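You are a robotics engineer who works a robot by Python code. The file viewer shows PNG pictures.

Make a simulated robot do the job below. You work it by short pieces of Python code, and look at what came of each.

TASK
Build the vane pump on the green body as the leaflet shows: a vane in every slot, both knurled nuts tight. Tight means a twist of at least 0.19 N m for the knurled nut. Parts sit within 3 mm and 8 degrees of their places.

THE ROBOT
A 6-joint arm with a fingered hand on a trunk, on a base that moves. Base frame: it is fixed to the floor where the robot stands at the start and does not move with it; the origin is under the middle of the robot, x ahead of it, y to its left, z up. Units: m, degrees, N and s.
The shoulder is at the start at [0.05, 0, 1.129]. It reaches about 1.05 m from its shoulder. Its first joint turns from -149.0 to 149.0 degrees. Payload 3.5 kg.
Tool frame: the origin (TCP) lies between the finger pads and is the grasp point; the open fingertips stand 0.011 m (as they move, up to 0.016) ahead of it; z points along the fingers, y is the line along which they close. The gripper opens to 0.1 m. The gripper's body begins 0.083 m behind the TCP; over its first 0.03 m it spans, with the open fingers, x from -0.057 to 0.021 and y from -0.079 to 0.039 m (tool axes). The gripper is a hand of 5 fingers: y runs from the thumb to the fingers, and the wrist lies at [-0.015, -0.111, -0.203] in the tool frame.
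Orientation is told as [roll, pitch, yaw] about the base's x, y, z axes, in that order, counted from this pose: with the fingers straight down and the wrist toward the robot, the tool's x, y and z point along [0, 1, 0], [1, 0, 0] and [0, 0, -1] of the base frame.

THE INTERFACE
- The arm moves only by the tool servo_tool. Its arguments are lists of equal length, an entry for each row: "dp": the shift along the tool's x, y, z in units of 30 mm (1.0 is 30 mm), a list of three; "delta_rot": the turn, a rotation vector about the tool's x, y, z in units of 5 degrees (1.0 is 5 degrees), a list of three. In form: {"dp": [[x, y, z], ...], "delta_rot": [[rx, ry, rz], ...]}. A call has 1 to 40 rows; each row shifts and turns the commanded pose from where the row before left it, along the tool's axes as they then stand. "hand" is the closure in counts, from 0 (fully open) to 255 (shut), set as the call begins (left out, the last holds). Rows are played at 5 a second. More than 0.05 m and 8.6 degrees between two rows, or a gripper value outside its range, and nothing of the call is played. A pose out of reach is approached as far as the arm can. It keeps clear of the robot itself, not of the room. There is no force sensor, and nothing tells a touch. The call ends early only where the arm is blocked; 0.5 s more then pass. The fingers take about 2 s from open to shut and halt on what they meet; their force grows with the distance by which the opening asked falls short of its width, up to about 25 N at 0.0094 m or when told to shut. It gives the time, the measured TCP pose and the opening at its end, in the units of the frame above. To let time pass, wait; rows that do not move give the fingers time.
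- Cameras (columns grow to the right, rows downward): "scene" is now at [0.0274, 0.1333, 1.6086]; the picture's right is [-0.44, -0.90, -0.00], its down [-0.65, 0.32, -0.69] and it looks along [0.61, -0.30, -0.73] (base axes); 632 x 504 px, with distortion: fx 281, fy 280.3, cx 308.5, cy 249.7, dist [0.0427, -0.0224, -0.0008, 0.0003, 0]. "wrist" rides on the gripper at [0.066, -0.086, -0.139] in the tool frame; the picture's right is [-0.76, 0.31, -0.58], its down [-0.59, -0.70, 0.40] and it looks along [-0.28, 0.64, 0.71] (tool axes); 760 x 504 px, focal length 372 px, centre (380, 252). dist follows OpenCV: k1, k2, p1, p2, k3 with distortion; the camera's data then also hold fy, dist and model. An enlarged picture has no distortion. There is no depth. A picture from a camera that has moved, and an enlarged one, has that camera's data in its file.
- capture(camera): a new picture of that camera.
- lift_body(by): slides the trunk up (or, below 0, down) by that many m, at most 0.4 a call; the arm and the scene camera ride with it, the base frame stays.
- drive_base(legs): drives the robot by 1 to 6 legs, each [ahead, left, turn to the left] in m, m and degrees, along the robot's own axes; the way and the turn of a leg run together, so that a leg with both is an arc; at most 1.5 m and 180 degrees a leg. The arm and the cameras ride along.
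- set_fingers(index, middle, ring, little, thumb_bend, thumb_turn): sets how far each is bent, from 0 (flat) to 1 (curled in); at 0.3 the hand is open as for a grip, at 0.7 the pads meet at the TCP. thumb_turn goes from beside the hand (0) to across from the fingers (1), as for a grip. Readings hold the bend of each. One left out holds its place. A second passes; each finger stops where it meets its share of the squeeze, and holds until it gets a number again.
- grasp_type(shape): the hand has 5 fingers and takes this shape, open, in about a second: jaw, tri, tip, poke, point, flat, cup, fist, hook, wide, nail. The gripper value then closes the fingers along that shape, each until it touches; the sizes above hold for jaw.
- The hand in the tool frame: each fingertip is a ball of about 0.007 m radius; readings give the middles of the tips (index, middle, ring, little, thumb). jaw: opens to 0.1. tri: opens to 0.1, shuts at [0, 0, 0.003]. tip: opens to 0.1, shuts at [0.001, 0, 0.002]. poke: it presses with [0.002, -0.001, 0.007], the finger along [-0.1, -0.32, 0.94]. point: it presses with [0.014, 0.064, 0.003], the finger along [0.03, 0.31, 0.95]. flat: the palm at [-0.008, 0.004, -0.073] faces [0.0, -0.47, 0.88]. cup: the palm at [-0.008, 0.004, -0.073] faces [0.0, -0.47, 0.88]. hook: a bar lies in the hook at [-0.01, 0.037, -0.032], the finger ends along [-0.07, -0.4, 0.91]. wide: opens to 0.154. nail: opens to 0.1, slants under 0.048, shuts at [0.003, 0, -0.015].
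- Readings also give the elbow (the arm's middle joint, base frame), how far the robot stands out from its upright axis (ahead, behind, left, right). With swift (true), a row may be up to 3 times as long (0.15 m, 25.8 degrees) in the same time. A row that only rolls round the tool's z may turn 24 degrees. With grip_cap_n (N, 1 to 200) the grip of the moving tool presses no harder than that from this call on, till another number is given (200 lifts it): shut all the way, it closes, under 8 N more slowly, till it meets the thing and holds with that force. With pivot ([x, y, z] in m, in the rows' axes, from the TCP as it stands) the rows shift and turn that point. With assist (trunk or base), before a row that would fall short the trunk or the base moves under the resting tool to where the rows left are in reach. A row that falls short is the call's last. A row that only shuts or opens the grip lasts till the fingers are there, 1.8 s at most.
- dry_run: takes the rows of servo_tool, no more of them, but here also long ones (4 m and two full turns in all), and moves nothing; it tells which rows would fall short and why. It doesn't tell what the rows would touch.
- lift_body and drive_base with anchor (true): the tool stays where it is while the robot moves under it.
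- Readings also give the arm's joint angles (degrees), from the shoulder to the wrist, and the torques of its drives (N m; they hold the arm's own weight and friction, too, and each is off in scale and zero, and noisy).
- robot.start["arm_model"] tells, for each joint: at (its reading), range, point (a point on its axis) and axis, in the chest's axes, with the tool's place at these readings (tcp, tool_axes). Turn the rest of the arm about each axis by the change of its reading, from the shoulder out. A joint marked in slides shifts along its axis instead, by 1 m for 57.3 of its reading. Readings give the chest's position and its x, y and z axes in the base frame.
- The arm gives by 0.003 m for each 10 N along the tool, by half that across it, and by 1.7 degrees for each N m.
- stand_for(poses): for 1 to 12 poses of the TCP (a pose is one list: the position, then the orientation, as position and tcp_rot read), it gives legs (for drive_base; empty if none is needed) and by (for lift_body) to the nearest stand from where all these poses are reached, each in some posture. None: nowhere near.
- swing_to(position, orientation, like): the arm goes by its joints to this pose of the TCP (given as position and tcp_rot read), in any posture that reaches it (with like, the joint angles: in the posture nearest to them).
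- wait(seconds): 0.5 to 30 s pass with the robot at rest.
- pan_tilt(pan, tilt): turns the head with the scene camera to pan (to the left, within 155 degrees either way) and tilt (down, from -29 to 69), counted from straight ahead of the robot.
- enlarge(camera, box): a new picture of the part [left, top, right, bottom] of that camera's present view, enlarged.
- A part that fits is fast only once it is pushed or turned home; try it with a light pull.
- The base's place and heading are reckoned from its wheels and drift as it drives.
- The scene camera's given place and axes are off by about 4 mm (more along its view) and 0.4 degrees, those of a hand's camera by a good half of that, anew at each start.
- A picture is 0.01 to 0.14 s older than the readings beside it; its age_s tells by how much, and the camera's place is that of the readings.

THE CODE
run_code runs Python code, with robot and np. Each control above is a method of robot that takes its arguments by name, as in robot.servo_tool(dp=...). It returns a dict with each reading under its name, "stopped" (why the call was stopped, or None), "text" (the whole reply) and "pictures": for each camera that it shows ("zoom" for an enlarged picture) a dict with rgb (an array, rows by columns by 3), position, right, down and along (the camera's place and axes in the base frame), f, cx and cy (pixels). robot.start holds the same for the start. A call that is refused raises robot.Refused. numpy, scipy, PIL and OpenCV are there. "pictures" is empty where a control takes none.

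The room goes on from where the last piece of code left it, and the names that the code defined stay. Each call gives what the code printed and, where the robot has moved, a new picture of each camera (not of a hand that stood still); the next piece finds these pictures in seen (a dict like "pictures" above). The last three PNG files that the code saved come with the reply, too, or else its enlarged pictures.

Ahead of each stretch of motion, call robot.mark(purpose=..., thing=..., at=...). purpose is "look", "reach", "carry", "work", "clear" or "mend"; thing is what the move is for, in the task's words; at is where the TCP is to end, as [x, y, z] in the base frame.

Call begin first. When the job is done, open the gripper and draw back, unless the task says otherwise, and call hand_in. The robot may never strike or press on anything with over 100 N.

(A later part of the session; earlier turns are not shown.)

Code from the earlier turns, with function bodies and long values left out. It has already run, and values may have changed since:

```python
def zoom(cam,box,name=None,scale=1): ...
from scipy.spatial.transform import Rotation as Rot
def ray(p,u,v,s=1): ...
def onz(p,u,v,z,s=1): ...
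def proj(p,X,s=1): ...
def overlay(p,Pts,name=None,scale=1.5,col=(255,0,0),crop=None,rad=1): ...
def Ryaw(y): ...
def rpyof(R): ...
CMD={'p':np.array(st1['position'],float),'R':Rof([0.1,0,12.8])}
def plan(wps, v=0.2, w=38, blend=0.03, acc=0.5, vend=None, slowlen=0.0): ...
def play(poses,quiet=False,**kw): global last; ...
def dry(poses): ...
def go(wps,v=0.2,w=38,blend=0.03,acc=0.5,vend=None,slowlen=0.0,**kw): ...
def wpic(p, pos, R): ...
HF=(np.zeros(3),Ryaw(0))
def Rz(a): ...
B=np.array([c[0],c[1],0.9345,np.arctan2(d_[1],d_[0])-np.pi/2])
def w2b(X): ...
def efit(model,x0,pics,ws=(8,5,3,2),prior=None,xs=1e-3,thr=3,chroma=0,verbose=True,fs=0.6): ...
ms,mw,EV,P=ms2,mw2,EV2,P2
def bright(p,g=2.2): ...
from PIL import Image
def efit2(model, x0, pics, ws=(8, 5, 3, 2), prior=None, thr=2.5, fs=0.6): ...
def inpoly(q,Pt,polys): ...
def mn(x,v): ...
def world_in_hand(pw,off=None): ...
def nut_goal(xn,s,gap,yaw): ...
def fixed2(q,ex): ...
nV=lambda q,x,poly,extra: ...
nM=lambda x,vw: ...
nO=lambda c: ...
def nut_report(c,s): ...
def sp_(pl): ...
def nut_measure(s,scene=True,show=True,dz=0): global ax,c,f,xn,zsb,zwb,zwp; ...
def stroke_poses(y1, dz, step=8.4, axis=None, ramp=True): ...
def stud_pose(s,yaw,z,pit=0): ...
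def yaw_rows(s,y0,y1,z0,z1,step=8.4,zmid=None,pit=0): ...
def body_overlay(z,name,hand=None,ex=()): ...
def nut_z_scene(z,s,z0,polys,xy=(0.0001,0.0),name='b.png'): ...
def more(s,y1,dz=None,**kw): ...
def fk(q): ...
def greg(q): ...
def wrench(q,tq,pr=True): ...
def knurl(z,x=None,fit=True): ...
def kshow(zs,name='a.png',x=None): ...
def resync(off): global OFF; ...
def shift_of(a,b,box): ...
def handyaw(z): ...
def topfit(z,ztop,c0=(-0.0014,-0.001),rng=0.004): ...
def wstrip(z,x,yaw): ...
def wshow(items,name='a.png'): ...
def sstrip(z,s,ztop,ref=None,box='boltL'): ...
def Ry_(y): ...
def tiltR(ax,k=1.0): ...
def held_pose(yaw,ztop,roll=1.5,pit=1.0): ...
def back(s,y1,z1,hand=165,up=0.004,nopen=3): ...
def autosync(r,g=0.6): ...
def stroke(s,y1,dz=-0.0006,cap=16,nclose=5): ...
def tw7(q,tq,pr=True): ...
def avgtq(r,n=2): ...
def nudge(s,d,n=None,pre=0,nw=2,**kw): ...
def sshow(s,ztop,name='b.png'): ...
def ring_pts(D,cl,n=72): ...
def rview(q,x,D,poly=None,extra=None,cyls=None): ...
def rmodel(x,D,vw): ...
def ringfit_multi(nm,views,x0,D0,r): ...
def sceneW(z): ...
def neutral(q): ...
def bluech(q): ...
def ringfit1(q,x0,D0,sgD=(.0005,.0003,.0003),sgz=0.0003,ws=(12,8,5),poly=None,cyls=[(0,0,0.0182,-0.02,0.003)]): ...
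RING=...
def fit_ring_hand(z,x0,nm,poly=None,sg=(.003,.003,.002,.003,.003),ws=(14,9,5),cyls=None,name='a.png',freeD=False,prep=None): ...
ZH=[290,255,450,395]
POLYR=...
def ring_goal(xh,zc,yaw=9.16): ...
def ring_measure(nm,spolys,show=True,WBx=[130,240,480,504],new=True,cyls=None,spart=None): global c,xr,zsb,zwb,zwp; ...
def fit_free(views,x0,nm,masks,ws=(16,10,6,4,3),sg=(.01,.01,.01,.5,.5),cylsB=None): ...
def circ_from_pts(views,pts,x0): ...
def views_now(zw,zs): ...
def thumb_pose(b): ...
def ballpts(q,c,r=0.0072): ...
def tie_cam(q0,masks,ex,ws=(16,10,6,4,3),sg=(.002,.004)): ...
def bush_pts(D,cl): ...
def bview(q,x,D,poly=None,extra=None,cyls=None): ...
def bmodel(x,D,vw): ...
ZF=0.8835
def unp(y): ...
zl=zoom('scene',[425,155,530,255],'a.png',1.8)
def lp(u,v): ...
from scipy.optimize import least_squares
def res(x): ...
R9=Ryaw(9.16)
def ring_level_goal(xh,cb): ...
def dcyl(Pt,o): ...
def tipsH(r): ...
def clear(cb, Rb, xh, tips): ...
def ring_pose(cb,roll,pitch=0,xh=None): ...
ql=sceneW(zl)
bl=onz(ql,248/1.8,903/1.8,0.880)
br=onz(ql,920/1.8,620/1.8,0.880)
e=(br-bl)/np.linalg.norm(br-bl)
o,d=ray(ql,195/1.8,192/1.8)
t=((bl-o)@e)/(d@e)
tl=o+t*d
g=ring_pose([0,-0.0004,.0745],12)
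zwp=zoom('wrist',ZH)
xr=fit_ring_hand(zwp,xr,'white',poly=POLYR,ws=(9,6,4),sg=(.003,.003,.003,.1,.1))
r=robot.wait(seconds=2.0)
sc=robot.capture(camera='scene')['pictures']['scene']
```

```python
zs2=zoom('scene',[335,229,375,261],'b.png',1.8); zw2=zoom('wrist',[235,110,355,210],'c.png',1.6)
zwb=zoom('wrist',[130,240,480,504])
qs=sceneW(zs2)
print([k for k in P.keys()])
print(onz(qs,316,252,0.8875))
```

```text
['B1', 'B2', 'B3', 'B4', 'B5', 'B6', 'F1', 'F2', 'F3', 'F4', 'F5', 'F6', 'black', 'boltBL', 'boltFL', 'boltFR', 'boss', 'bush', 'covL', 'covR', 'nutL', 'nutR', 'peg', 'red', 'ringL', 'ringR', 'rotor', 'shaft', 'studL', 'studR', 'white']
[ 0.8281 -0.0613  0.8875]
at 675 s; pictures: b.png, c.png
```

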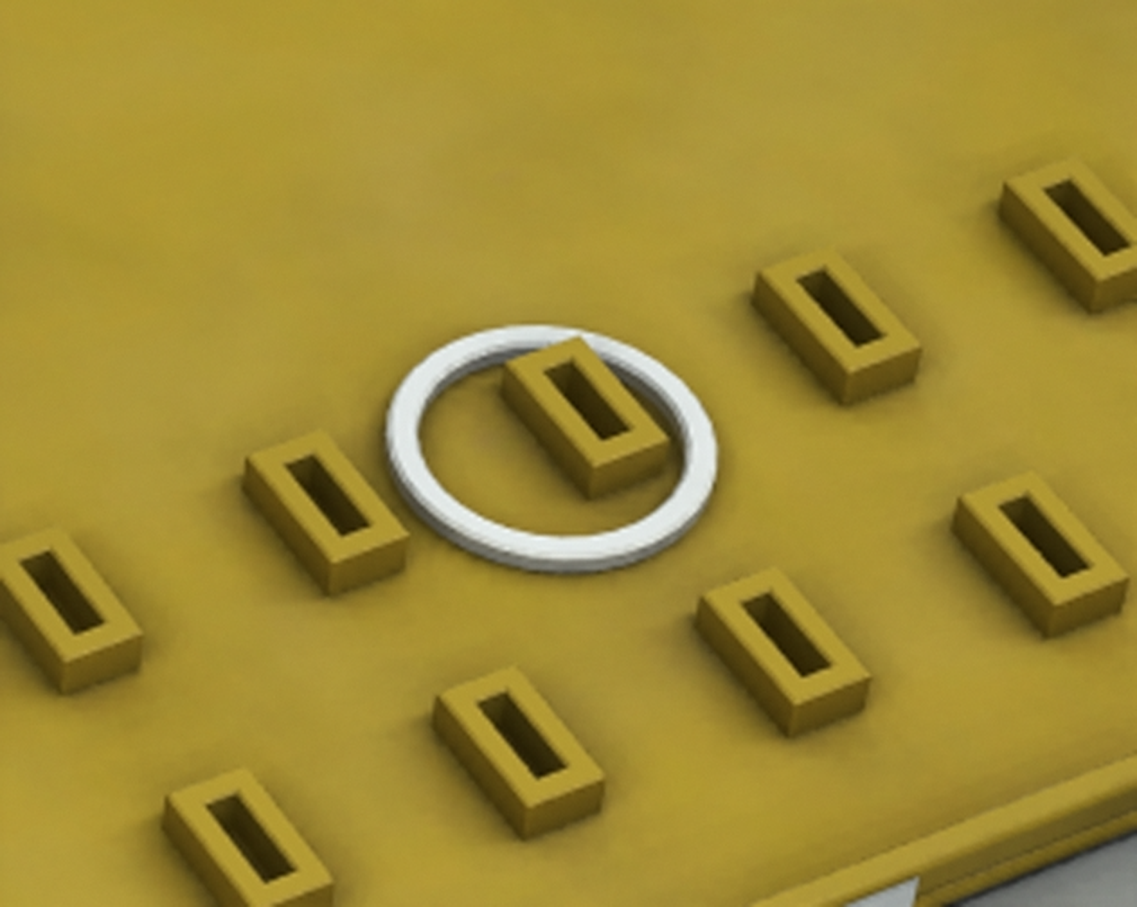

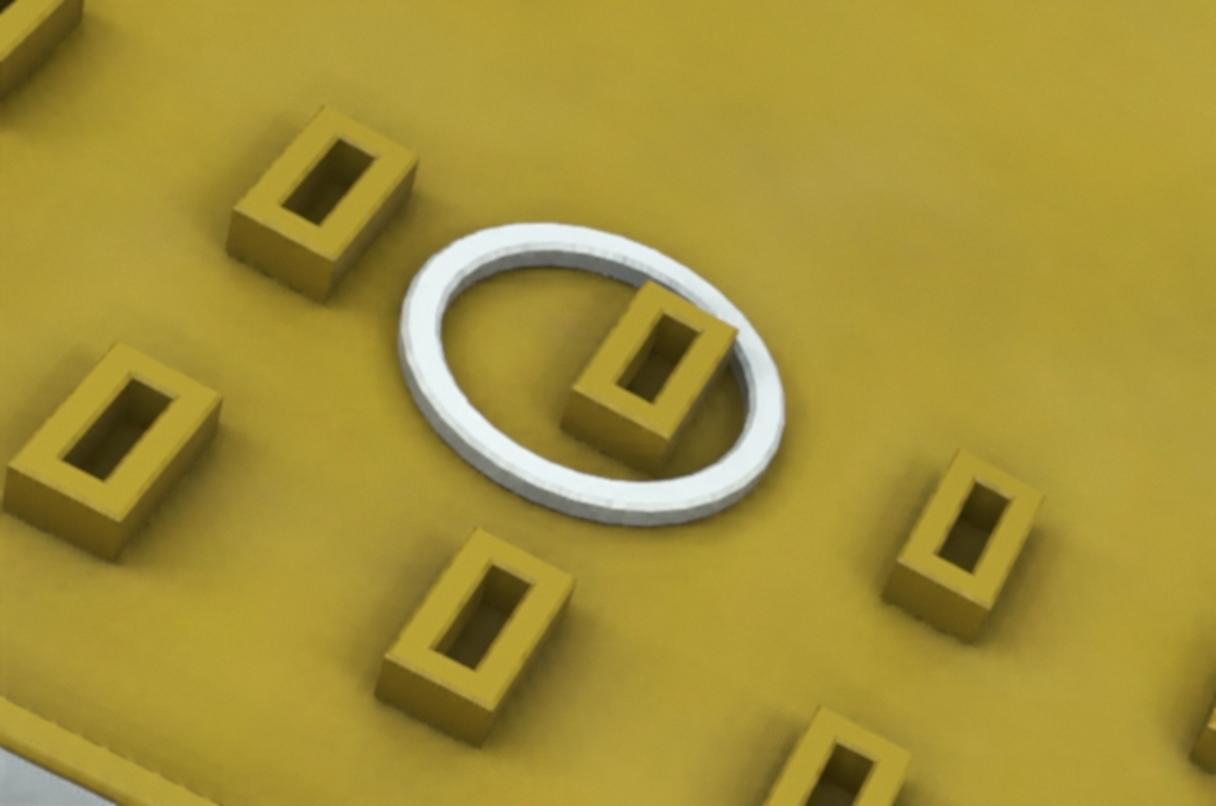

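```python
S=1/1.8
# pocket top corners (far-left, far-right, near-right, near-left) in the scene zoom
PK={'B2':[(246,457),(322,430),(408,535),(331,565)],'B3':[(504,365),(582,338),(667,437),(591,466)],'B4':[(756,273),(833,248),(921,347),(845,375)],
    'F2':[(436,694),(514,666),(605,780),(526,810)],'F3':[(700,596),(777,568),(870,678),(792,708)]}
# height from a vertical edge
def height(top,bot):
    pb=onz(qs,bot[0]*S,bot[1]*S,ZF); s=least_squares(lambda h:proj(qs,pb+[0,0,h[0]])-np.array(top)*S,[0.007],x_scale=1e-3); return s.x[0]
print([round(height(a,b)*1e3,1) for a,b in [((591,466),(590,497)),((331,565),(331,595)),((845,375),(843,406)),((792,708),(790,738))]])
HP=0.0062
D=RING['white'][1]; c0=np.r_[onz(qs,552*S,447*S,ZF+0.002),0,0,0]
qbl=bluech(qs); x=c0.copy()
for ws in ((8,5),(3,2)):
    vw=rview(qbl,x,D,None,lambda Pt:~inpoly(qs,Pt,[np.array([(495,355),(585,328),(680,430),(670,470),(590,500)])*S]))
    x=efit2(lambda y,v:rmodel(y,D,v),x,[vw],ws=ws,prior=lambda y:(y-c0)/np.r_[.01,.01,1e-4,1e-3,1e-3,1e-4],thr=3)
print('ring',x[:3],efit.n,efit.med); XRT=x.copy()
overlay(qs,rmodel(x,D,vw)[1],'a.png',scale=1.8)
PKW={k:np.array([onz(qs,u*S,v*S,ZF+HP) for u,v in c_]) for k,c_ in PK.items()}
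for k,v in PKW.items(): print(k,((v-XRT[:3])[:,:2]*1e3).round(1).tolist())
```

```text
[np.float64(6.3), np.float64(6.1), np.float64(6.3), np.float64(6.1)]
ring [ 0.8316 -0.0601  0.8855] [122] 0.37282093588811027
B2 [[4.5, 45.5], [7.2, 33.1], [-15.7, 27.8], [-18.8, 40.4]]
B3 [[13.9, 2.9], [16.6, -10.2], [-5.5, -15.3], [-8.6, -2.5]]
B4 [[23.7, -39.9], [26.1, -53.0], [3.5, -58.0], [0.5, -45.1]]
F2 [[-46.0, 34.0], [-43.5, 21.5], [-66.9, 16.4], [-69.7, 28.9]]
F3 [[-36.6, -8.8], [-33.9, -21.5], [-57.1, -26.6], [-60.0, -13.9]]
at 675 s; pictures: a.png
```

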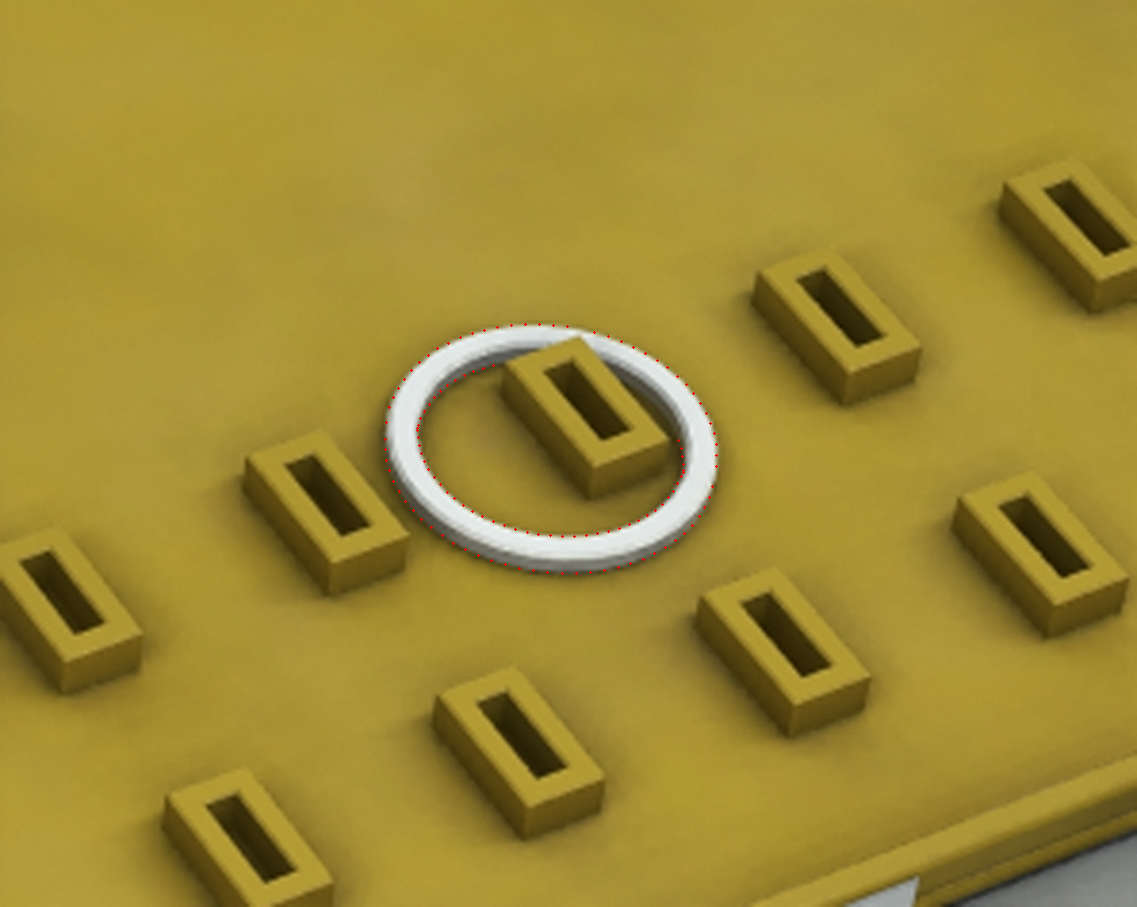

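```python
AZ=np.radians(140); ur=np.array([np.cos(AZ),np.sin(AZ),0]); pw=XRT[:3]+0.02165*ur; print(pw)
YW=-40
p0=CMD['p'].copy(); Rm=Rot.from_rotvec(Rz(B[3])@np.array([np.radians(8),0,0])).as_matrix()@R9
wps=[(p0+[0.002,0,0.03],Rm),((0.76,-0.10,1.0),-15),(np.r_[pw[:2],0.935],YW)]
ps=plan(wps,v=0.2,blend=[0.012,0.05],vend=0.08,slowlen=0.01)
print(len(ps),dry(ps+[(np.r_[pw[:2],0.872],Ryaw(YW))]))
for a,Q_ in ps: print((w2b(a)*1e3).round(0),np.round(rpyof(Q_)),end=' | ')
```

```text
[ 0.815  -0.0462  0.8855]
10 every row is in reach
fingertips at the last pose, as now bent (base frame): [[0.828, -0.049, 0.869], [0.811, -0.057, 0.868], [0.785, -0.053, 0.92], [0.779, -0.062, 0.928], [0.811, -0.043, 0.87]]
[ 3. -5. 80.] [11. -0.  9.] | [15.  3. 96.] [ 7. -0.  7.] | [45. 24. 88.] [ 5. -0.  1.] | [75. 45. 79.] [ 3. -0. -6.] | [104.  66.  69.] [  1.  -0. -12.] | [129.  83.  54.] [  0.  -0. -19.] | [149.  98.  36.] [  0.  -0. -26.] | [167. 110.  18.] [  0.   0. -33.] | [179. 118.   6.] [  0.   0. -38.] | [183. 122.   1.] [  0.   0. -40.] |
at 675 s; pictures: scene, wrist
```

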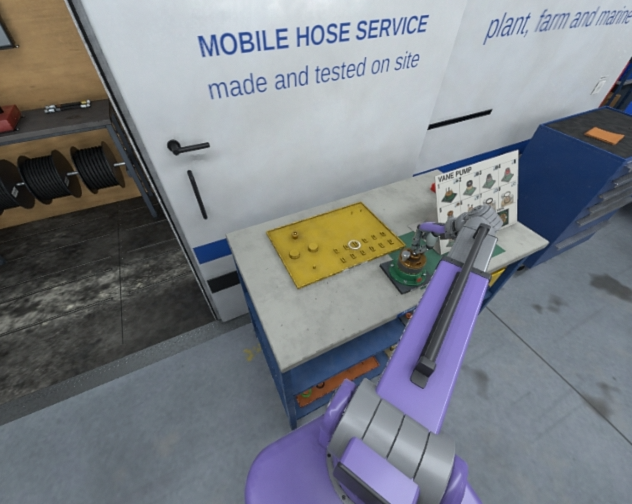

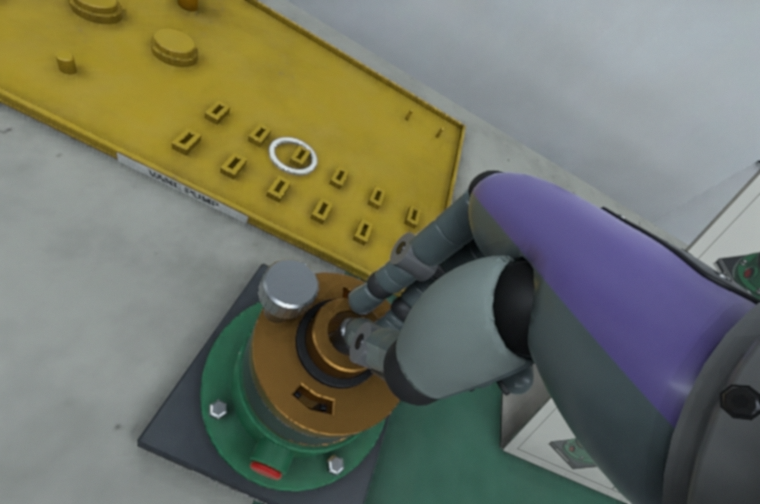

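```python
wps=[(p0+[0.002,0,0.042],Rm),((0.755,-0.105,1.02),-15),(np.r_[pw[:2],0.930],YW)]
ps=plan(wps,v=0.2,blend=[0.015,0.05],vend=0.08,slowlen=0.01)
print(dry(ps)[:22])
robot.mark(purpose='mend',thing='white ring',at=[float(pw[0]),float(pw[1]),0.93])
r=play(ps,hand=70)
r=robot.grasp_type(shape='nail'); last=r
print(r['text'][:600])
```

```text
every row is in reach

t=678.4 rows=10 pos=[0.8141, -0.0473, 0.9303] rot=[-0.1, 0.1, -39.7] err_mm=[-0.9 -1.1  0.3] err_deg=[-0.01  0.14  0.3 ] w=0.0725 stop=None
   q=[28.4, 82.5, 0.0, 6.1, -18.8, -49.7, 32.2] tq=[0.33, 23.24, 0.44, -3.81, -0.16, 0.95, -0.03] chestz=1.2105
time_s: 679.3
position: [0.8141, -0.0473, 0.9304]
tcp_rot: [-0.1, 0.1, -39.7]
grip_width: 0.0999
shape: nail
bend: [0.3, 0.89, 0.93, 0.96, 0.3, 0.98]
fingertips: [[0.0011, 0.0551, -0.0006], [-0.0085, -0.0103, -0.0281], [-0.0224, -0.0154, -0.0403], [-0.0335, -0.0173, -0.0478], [-0.0002, -0.0576, 0.0028]]
joint angles: [28.4, 82.5, 0.0, 6.1, -18.8, -49.7, 32.2]
joint torques: [0.04, 22.4, 0.75, -3.37, -0.18, 0.85, -0.05]
elbow: [0.6221, 0.0396, 1.1486]
trunk travel left (down, up): [-0.704, 0.006]
robot x, y, heading: [0.1115, 0.1573, 12.8]
stands out: [0.686, 0.341, 0.31, 0.411]
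chest position:
at 679 s; pictures: scene, wrist
```

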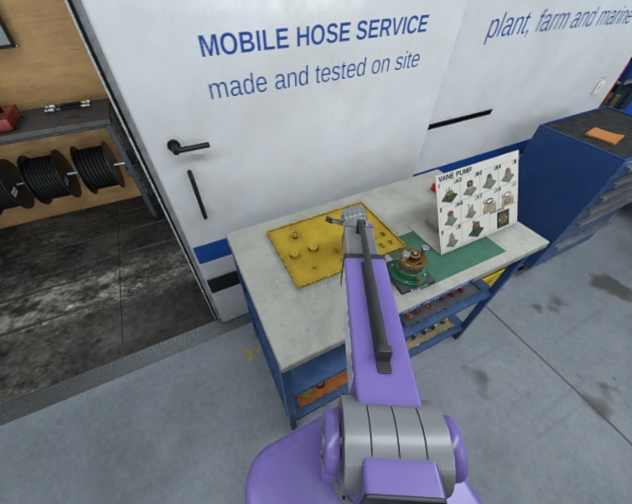

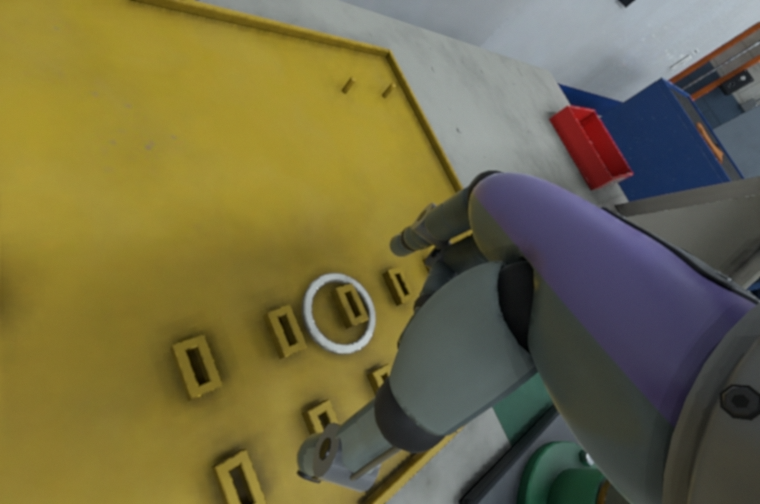

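```python
zh=zoom('wrist',[270,255,410,375])
x0=world_in_hand(XRT[:3]); print('pred',(x0[:3]*1e3).round(2))
xa=fit_ring_hand(zh,x0,'white',ws=(16,10,5),name='b.png')
Q=CMD['R']@Ryaw(0).T
pg=CMD['p']+Q@np.array([xa[0]-0.02165,xa[1],-0.034])
robot.mark(purpose='mend',thing='white ring',at=[float(v) for v in pg])
ps=plan([(pg,YW)],v=0.025,acc=0.1); print(len(ps))
r=play(ps,hand=224,grip_cap_n=5)
print(r['fingertips'],r['bend'],r['grip_width'])
zh=zoom('wrist',[280,240,440,380],'a.png',1.6)
```

```text
pred [ 21.65  -0.   -44.51]
ring in hand [ 21.37   2.07 -44.48] [0.06 0.  ] n [134] med 0.30 sd [0.11 0.07 0.18] [0.12 0.13]
8
t=681.5 rows=8 pos=[0.8151, -0.0453, 0.8953] rot=[-0.1, 0.1, -39.7] err_mm=[-1.  -0.9 -0.7] err_deg=[-0.01  0.14  0.3 ] w=0.0153 stop=None
   q=[28.2, 79.2, 0.0, 6.5, -19.9, -46.6, 33.9] tq=[0.16, 21.9, 0.6, -5.47, -0.15, 0.96, -0.05] chestz=1.2105
[[0.0043, 0.013, -0.0153], [-0.0081, -0.0125, -0.0321], [-0.0224, -0.0154, -0.0403], [-0.0323, -0.0156, -0.0484], [0.0029, -0.0171, -0.0163]] [0.75, 0.91, 0.94, 0.96, 0.48, 1.0] 0.0153
at 681 s; pictures: scene, wrist, b.png, a.png
```

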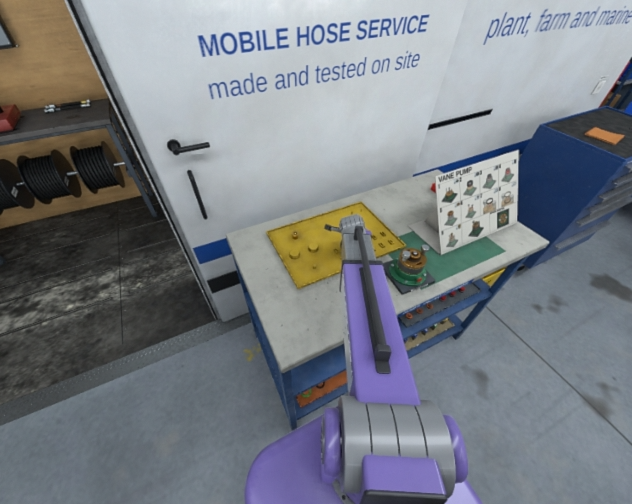

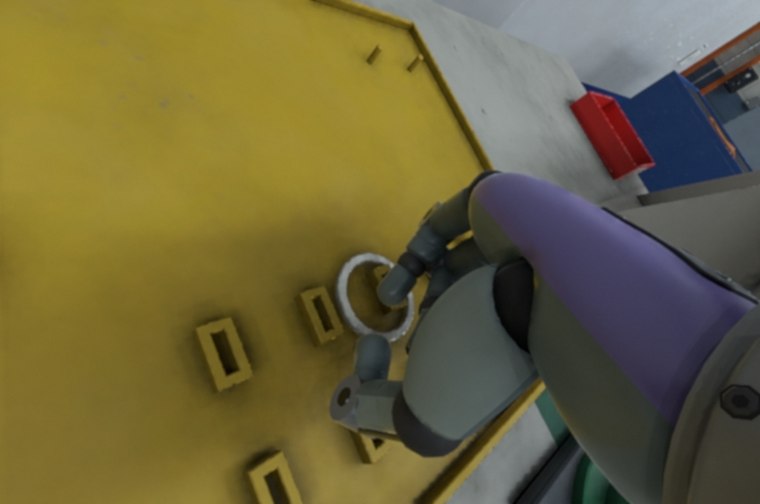

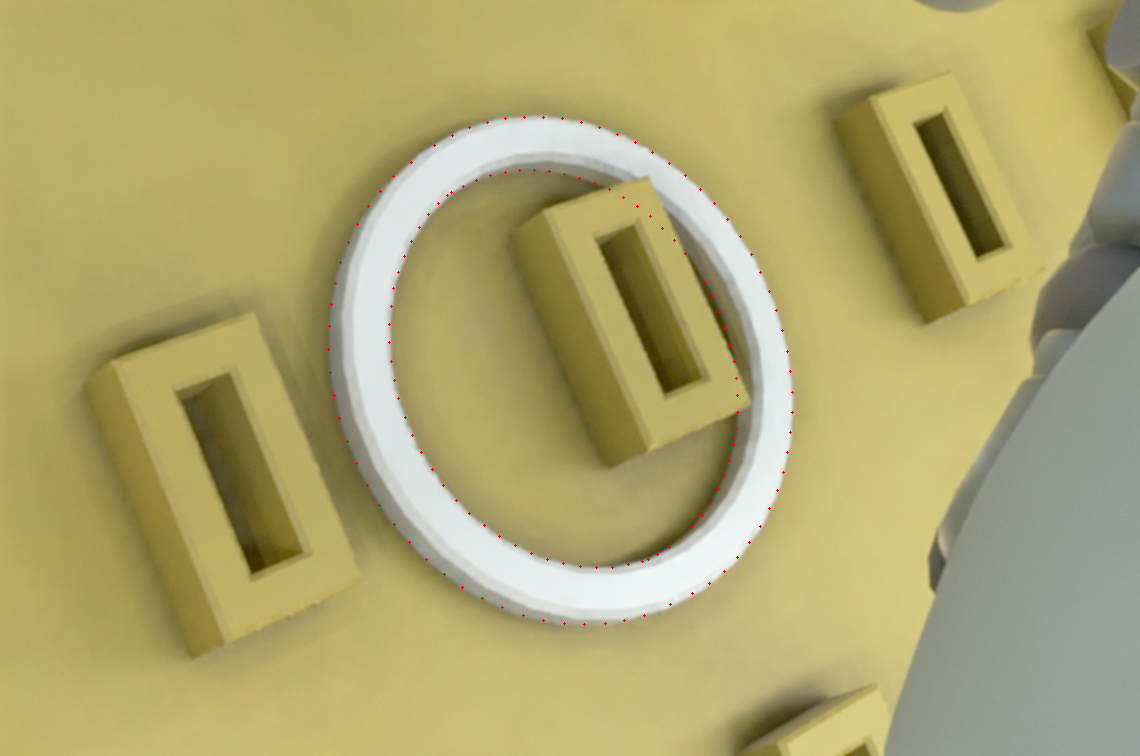

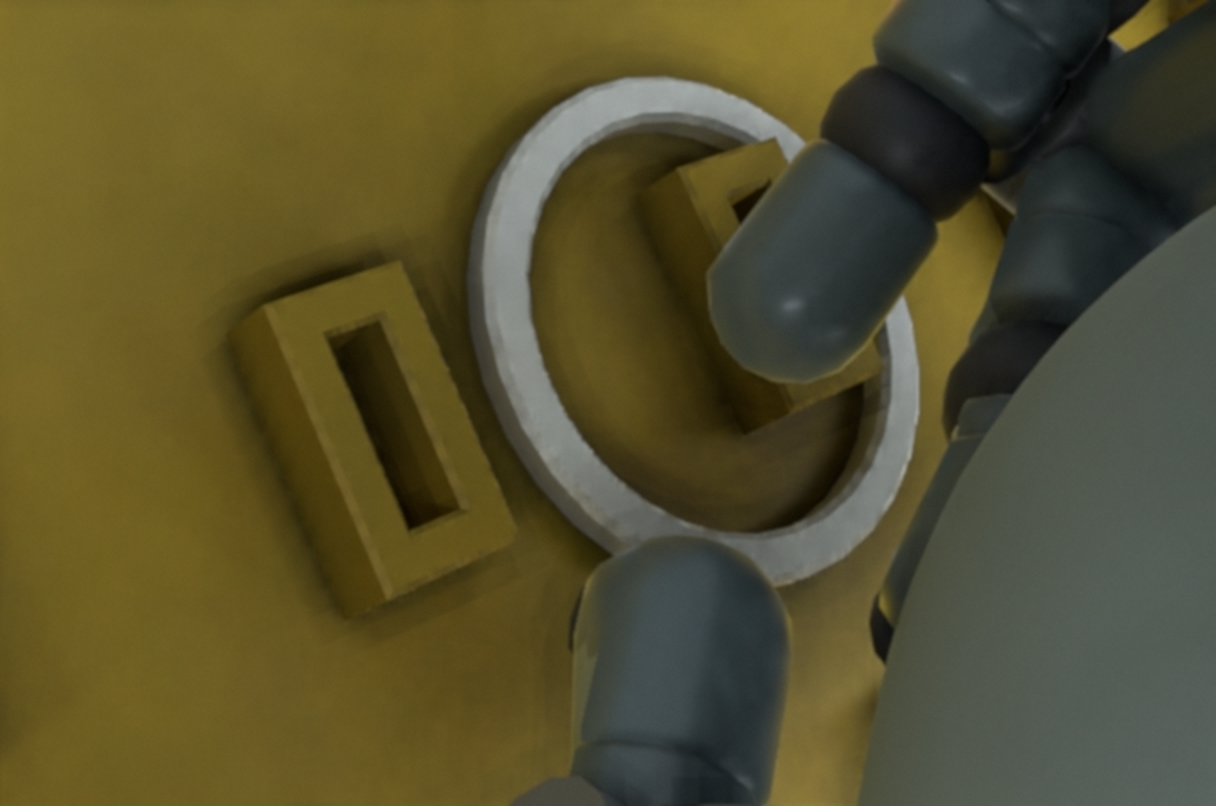

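```python
r=robot.wait(seconds=0.5); last=r
print(r['fingertips'],r['bend'],r['grip_width'],r['position'])
zt=zoom('wrist',[300,230,470,440],'a.png',2.2)
qt=wpic(zt,*HF); print(zt['rgb'].shape)
zs=zoom('scene',[322,215,382,263],'b.png',1.5)
```

```text
[[0.0044, 0.014, -0.0149], [-0.0081, -0.0123, -0.0321], [-0.0235, -0.017, -0.041], [-0.0323, -0.0156, -0.0484], [0.0036, -0.0143, -0.0148]] [0.74, 0.91, 0.94, 0.96, 0.48, 1.0] 0.0132 [0.815, -0.0454, 0.8952]
(504, 760, 3)
at 682 s; pictures: scene, wrist, a.png, b.png
```

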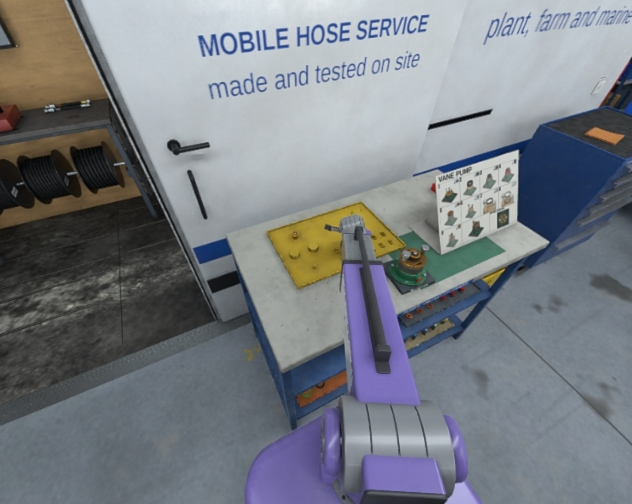

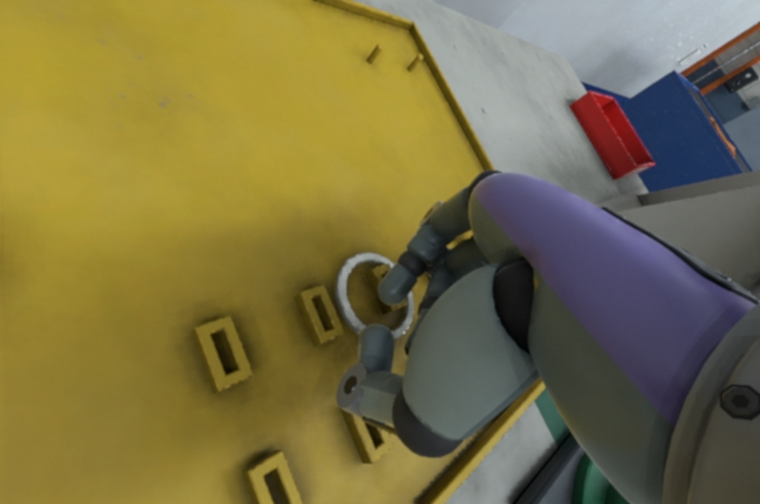

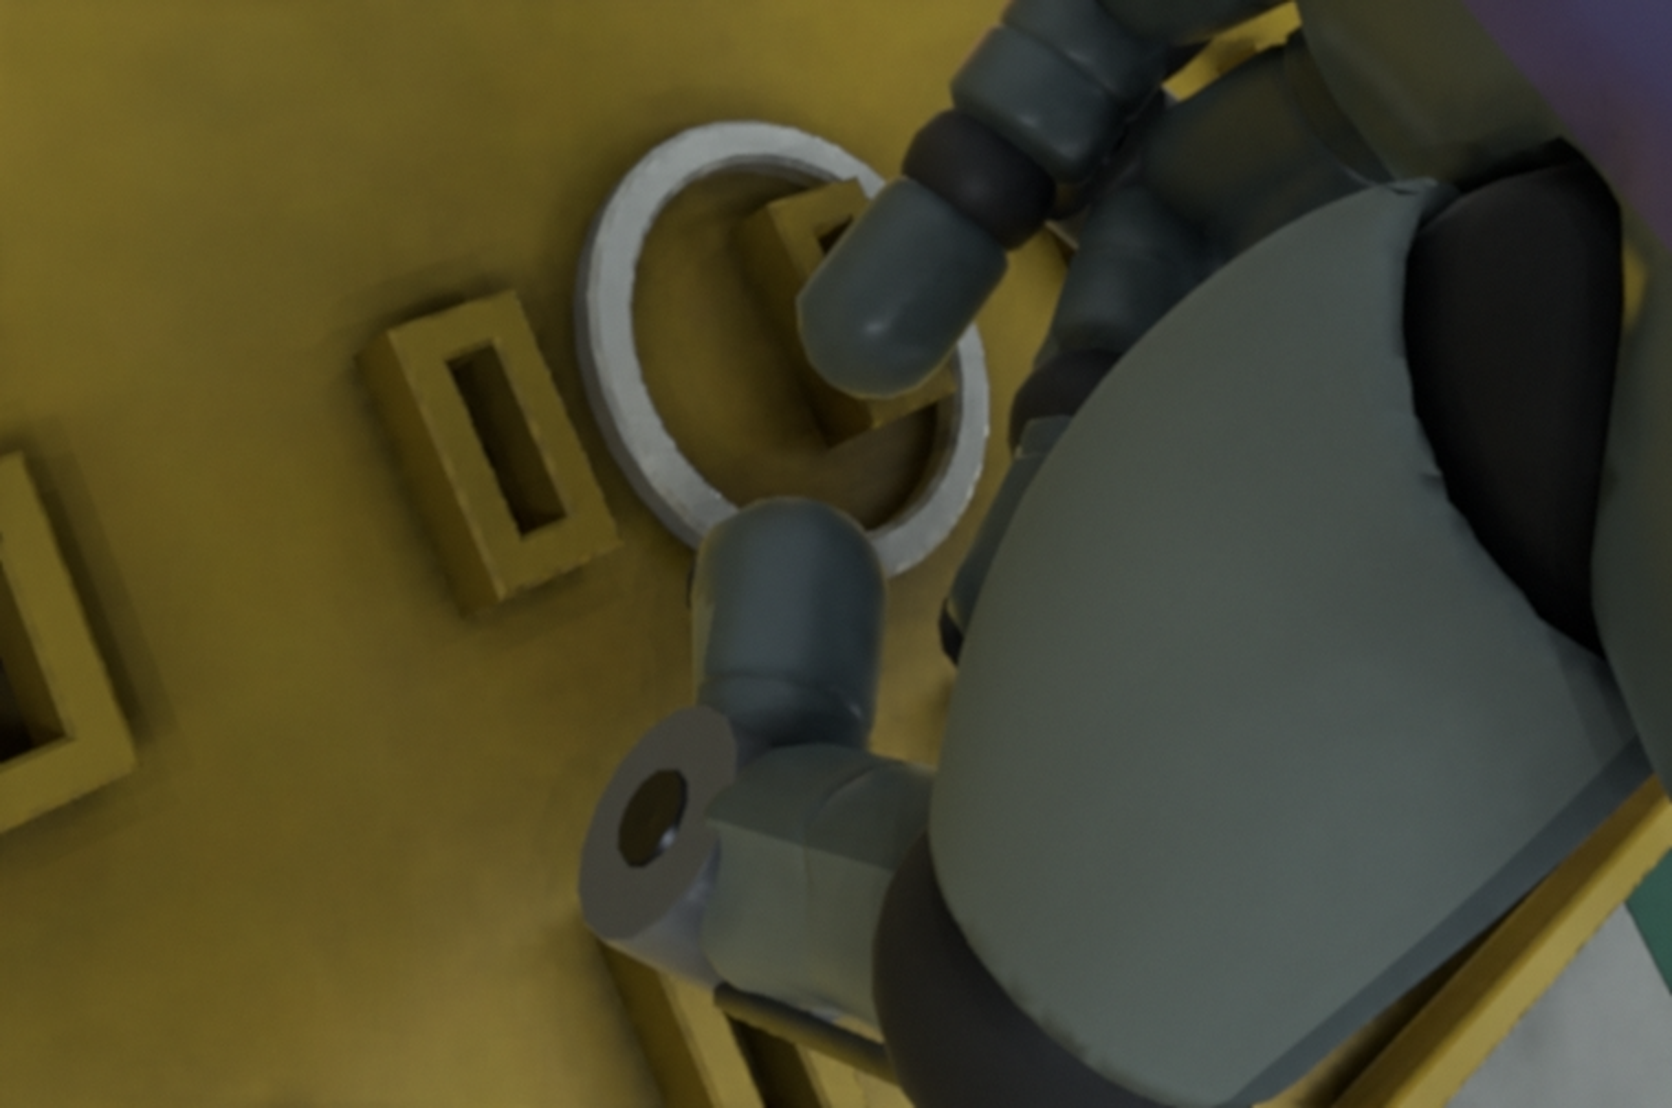

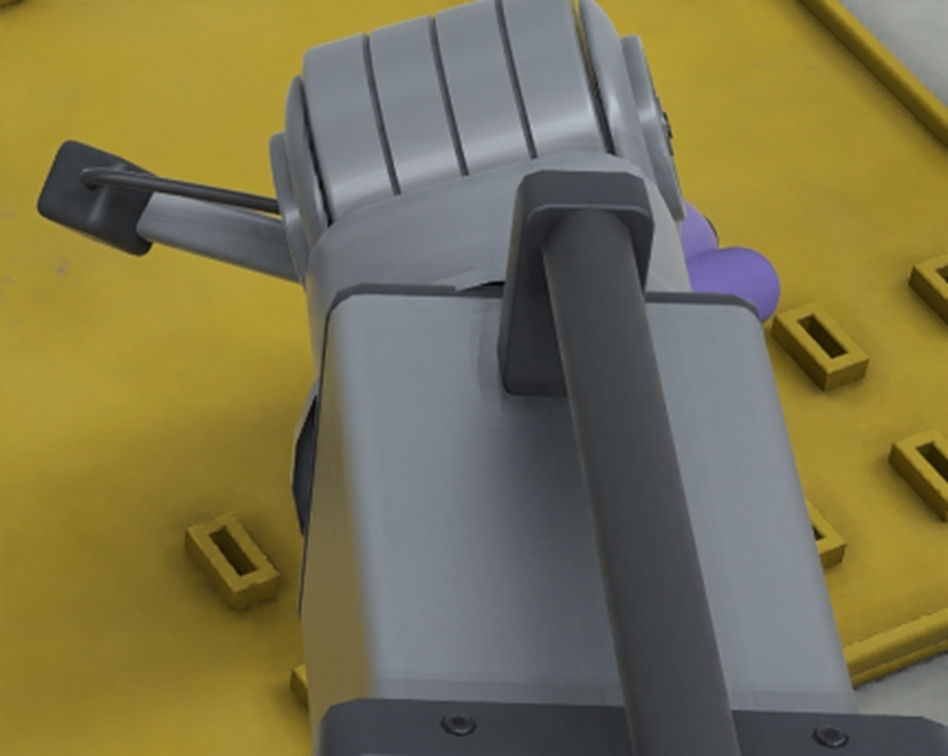

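```python
def ony(q,u,v,y):
    o,d=ray(q,u,v); return o+d*(y-o[1])/d[1]
S=1/2.2
for nm,(u,v),ys in [('idx ball',(878,318),(.0044,)),('idx dip',(980,180),(.0044,.003,.006)),('th ball',(790,590),(.0036,)),('th plate',(652,818),(.012,.014,.016)),('plate lo',(583,890),(.014,)),('plate hi',(715,708),(.014,))]:
    print(nm,[(ony(qt,u*S,v*S,y)*1e3).round(1).tolist() for y in ys])
POLYNL=np.array([[470,180],[400,235],[372,285],[380,310],[405,308],[440,280],[420,310],[405,345],[397,345],[392,322],[362,320],[352,345],[330,390],[340,425],[400,504],[760,504],[760,290]],np.float32)
zh=zoom('wrist',[290,235,430,355])
xa=fit_ring_hand(zh,np.r_[0.0217,0,-0.0103,0,0,0],'white',poly=POLYNL,ws=(12,8,5),name='b.png')
```

```text
idx ball [[11.6, 4.4, 14.2]]
idx dip [[23.1, 4.4, 23.6], [25.6, 3.0, 21.0], [20.3, 6.0, 26.5]]
th ball [[-15.3, 3.6, 14.3]]
th plate [[-40.1, 12.0, 23.1], [-41.8, 14.0, 27.3], [-43.5, 16.0, 31.4]]
plate lo [[-45.8, 14.0, 21.5]]
plate hi [[-34.7, 14.0, 30.2]]
ring in hand [20.99 -0.02 -9.57] [ 0.08 -0.04] n [89] med 0.39 sd [0.13 0.07 0.16] [0.13 0.14]
at 682 s; pictures: b.png
```

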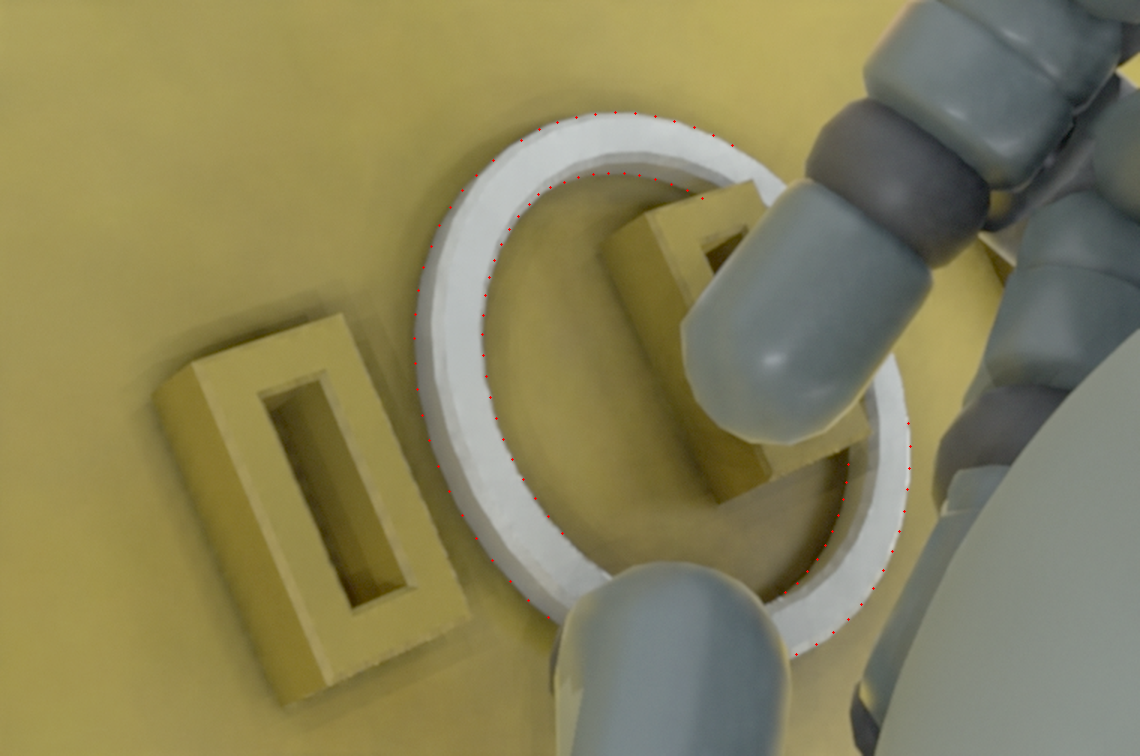

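```python
qh=wpic(zh,*HF)
def ballfit(q,uv,y,x0):
    rays=[ray(q,u,v) for u,v in uv]
    def res(p):
        c_=np.array([p[0],y,p[1]]); return [(np.linalg.norm(np.cross(c_-o,d/np.linalg.norm(d)))-p[2])*1e3 for o,d in rays]
    s=least_squares(res,np.r_[x0,0.007],x_scale=1e-3); return (s.x*1e3).round(2),np.abs(s.fun).max().round(2)
print('index',ballfit(qh,np.array([(682,330),(688,380),(715,421),(750,440),(790,443),(835,425),(863,393)])/1.5,0.0043,[.0125,.0147]))
print('thumb',ballfit(qh,np.array([(566,622),(590,590),(625,568),(672,562),(720,573),(760,603),(785,650)])/1.5,0.0034,[-.0148,.0147]))
```

```text
index (array([11.92, 13.94,  7.02]), np.float64(0.07))
thumb (array([-16.  ,  13.98,   7.86]), np.float64(0.08))
at 682 s; pictures: none, as the robot has not moved
```

```python
d=np.array([xa[0]-0.02065,xa[1]-0.0039,0]); p0=CMD['p'].copy()
pg=p0+Q@d+[0,0,-0.0188]
robot.mark(purpose='mend',thing='white ring',at=[float(v) for v in pg])
ps=plan([(p0+Q@d+[0,0,-0.008],YW),(pg,YW)],v=0.02,acc=0.08,blend=0.003,vend=0.01,slowlen=0.004); print(len(ps))
r=play(ps,hand=236)
print(r['fingertips'],r['grip_width']); tw7(r['joint angles'],r['joint torques'])
zh=zoom('wrist',[320,225,460,345])
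xa=fit_ring_hand(zh,np.r_[0.02065,0.0039,0.0085,0,0,0],'white',poly=POLYNL,ws=(12,8,5),name='b.png')
```

```text
7
t=683.7 rows=7 pos=[0.812, -0.0492, 0.883] rot=[0.0, 0.4, -39.8] err_mm=[-1.8 -1.6  5.8] err_deg=[0.26 0.31 0.2 ] w=0.0074 stop=None
   q=[28.7, 78.0, 0.0, 6.6, -19.7, -45.7, 33.6] tq=[0.8, 13.09, 0.07, -3.27, 0.02, -0.05, -0.2] chestz=1.2098
[[0.0038, 0.0111, -0.0157], [-0.0085, -0.0124, -0.0329], [-0.0231, -0.0168, -0.0406], [-0.0328, -0.0143, -0.0496], [0.0019, -0.0105, -0.0168]] 0.0074
   F tool [-1.1  0.4 14.1] d7 -0.18 twist(j7) -0.03 Mz -0.15
ring in hand [20.93  3.86  6.2 ] [ 0.01 -0.08] n [50] med 0.29 sd [0.15 0.08 0.18] [0.14 0.14]
at 684 s; pictures: scene, wrist, b.png
```

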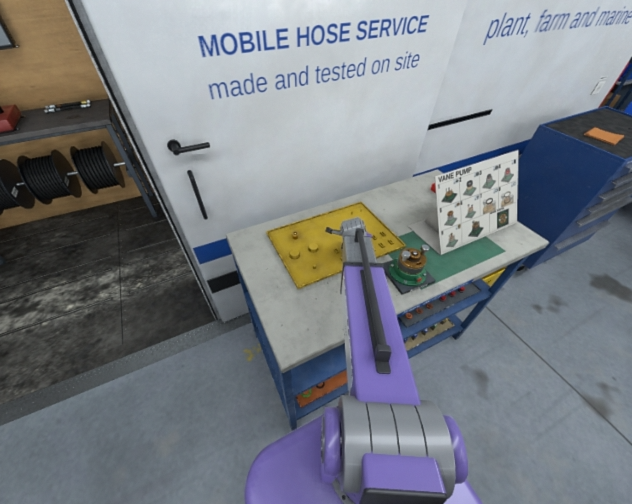

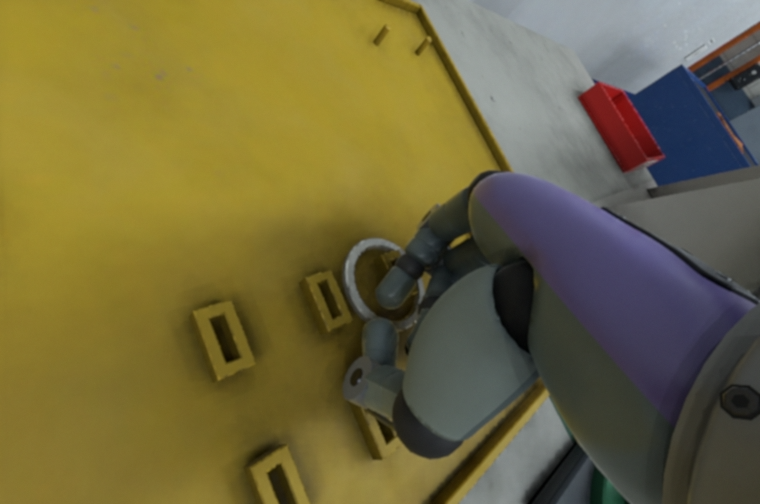

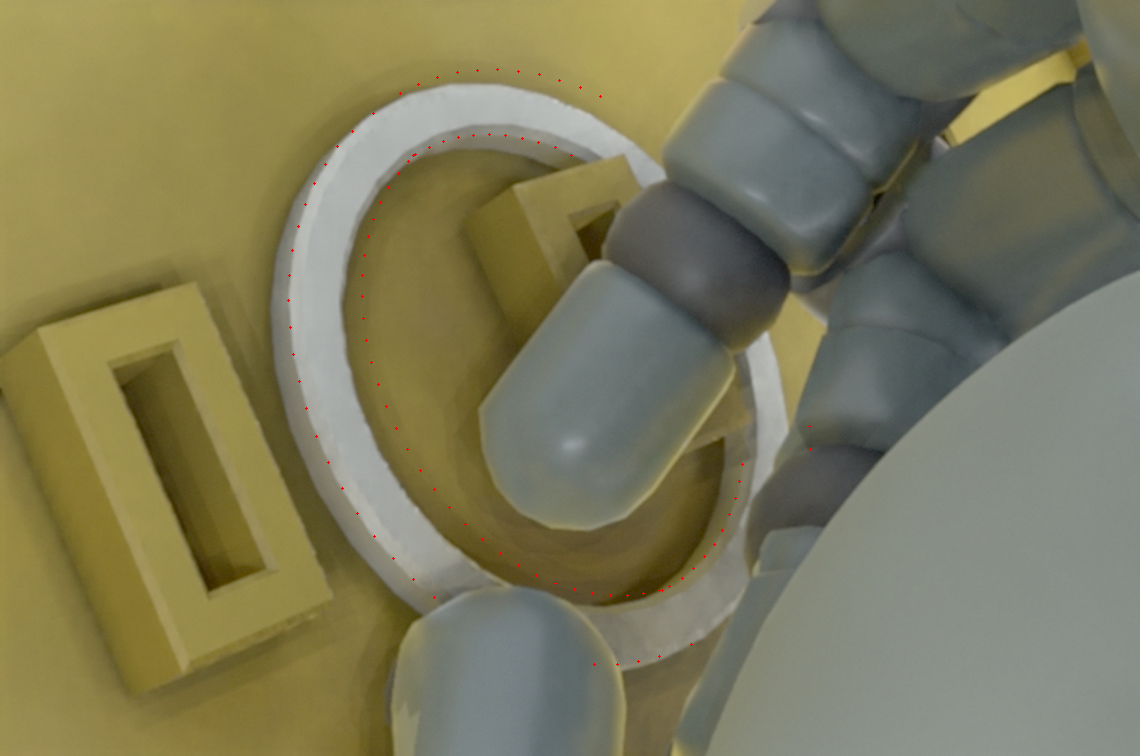

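```python
POLYNL=np.array([[470,180],[400,235],[374,290],[378,313],[405,313],[422,285],[440,280],[420,310],[405,345],[397,345],[395,318],[362,314],[352,345],[330,390],[340,425],[400,504],[760,504],[760,290]],np.float32)
xa=fit_ring_hand(zh,np.r_[0.0205,0.004,0.003,0,0,0],'white',poly=POLYNL,ws=(12,8,5),name='b.png')
qh=wpic(zh,*HF)
print('index',ballfit(qh,np.array([(480,415),(485,460),(515,508),(550,526),(590,529),(630,513),(660,480)])/1.5,0.004,[.010,.0147]))
print('thumb',ballfit(qh,np.array([(396,660),(415,622),(462,592),(515,586),(560,600),(600,632),(622,685)])/1.5,0.0025,[-.012,.0147]))
zt=zoom('wrist',[320,290,440,440],'a.png',2.0)
im=Image.fromarray(bright(zt)['rgb']).resize((1520,1008),Image.LANCZOS); im.save('a.png')
```

```text
ring in hand [20.81  3.89  3.66] [ 0.06 -0.13] n [87] med 0.40 sd [0.12 0.06 0.14] [0.13 0.13]
index (array([10.54, 12.66,  7.01]), np.float64(0.11))
thumb (array([-12.19,  13.57,   7.93]), np.float64(0.16))
at 684 s; pictures: b.png, a.png
```

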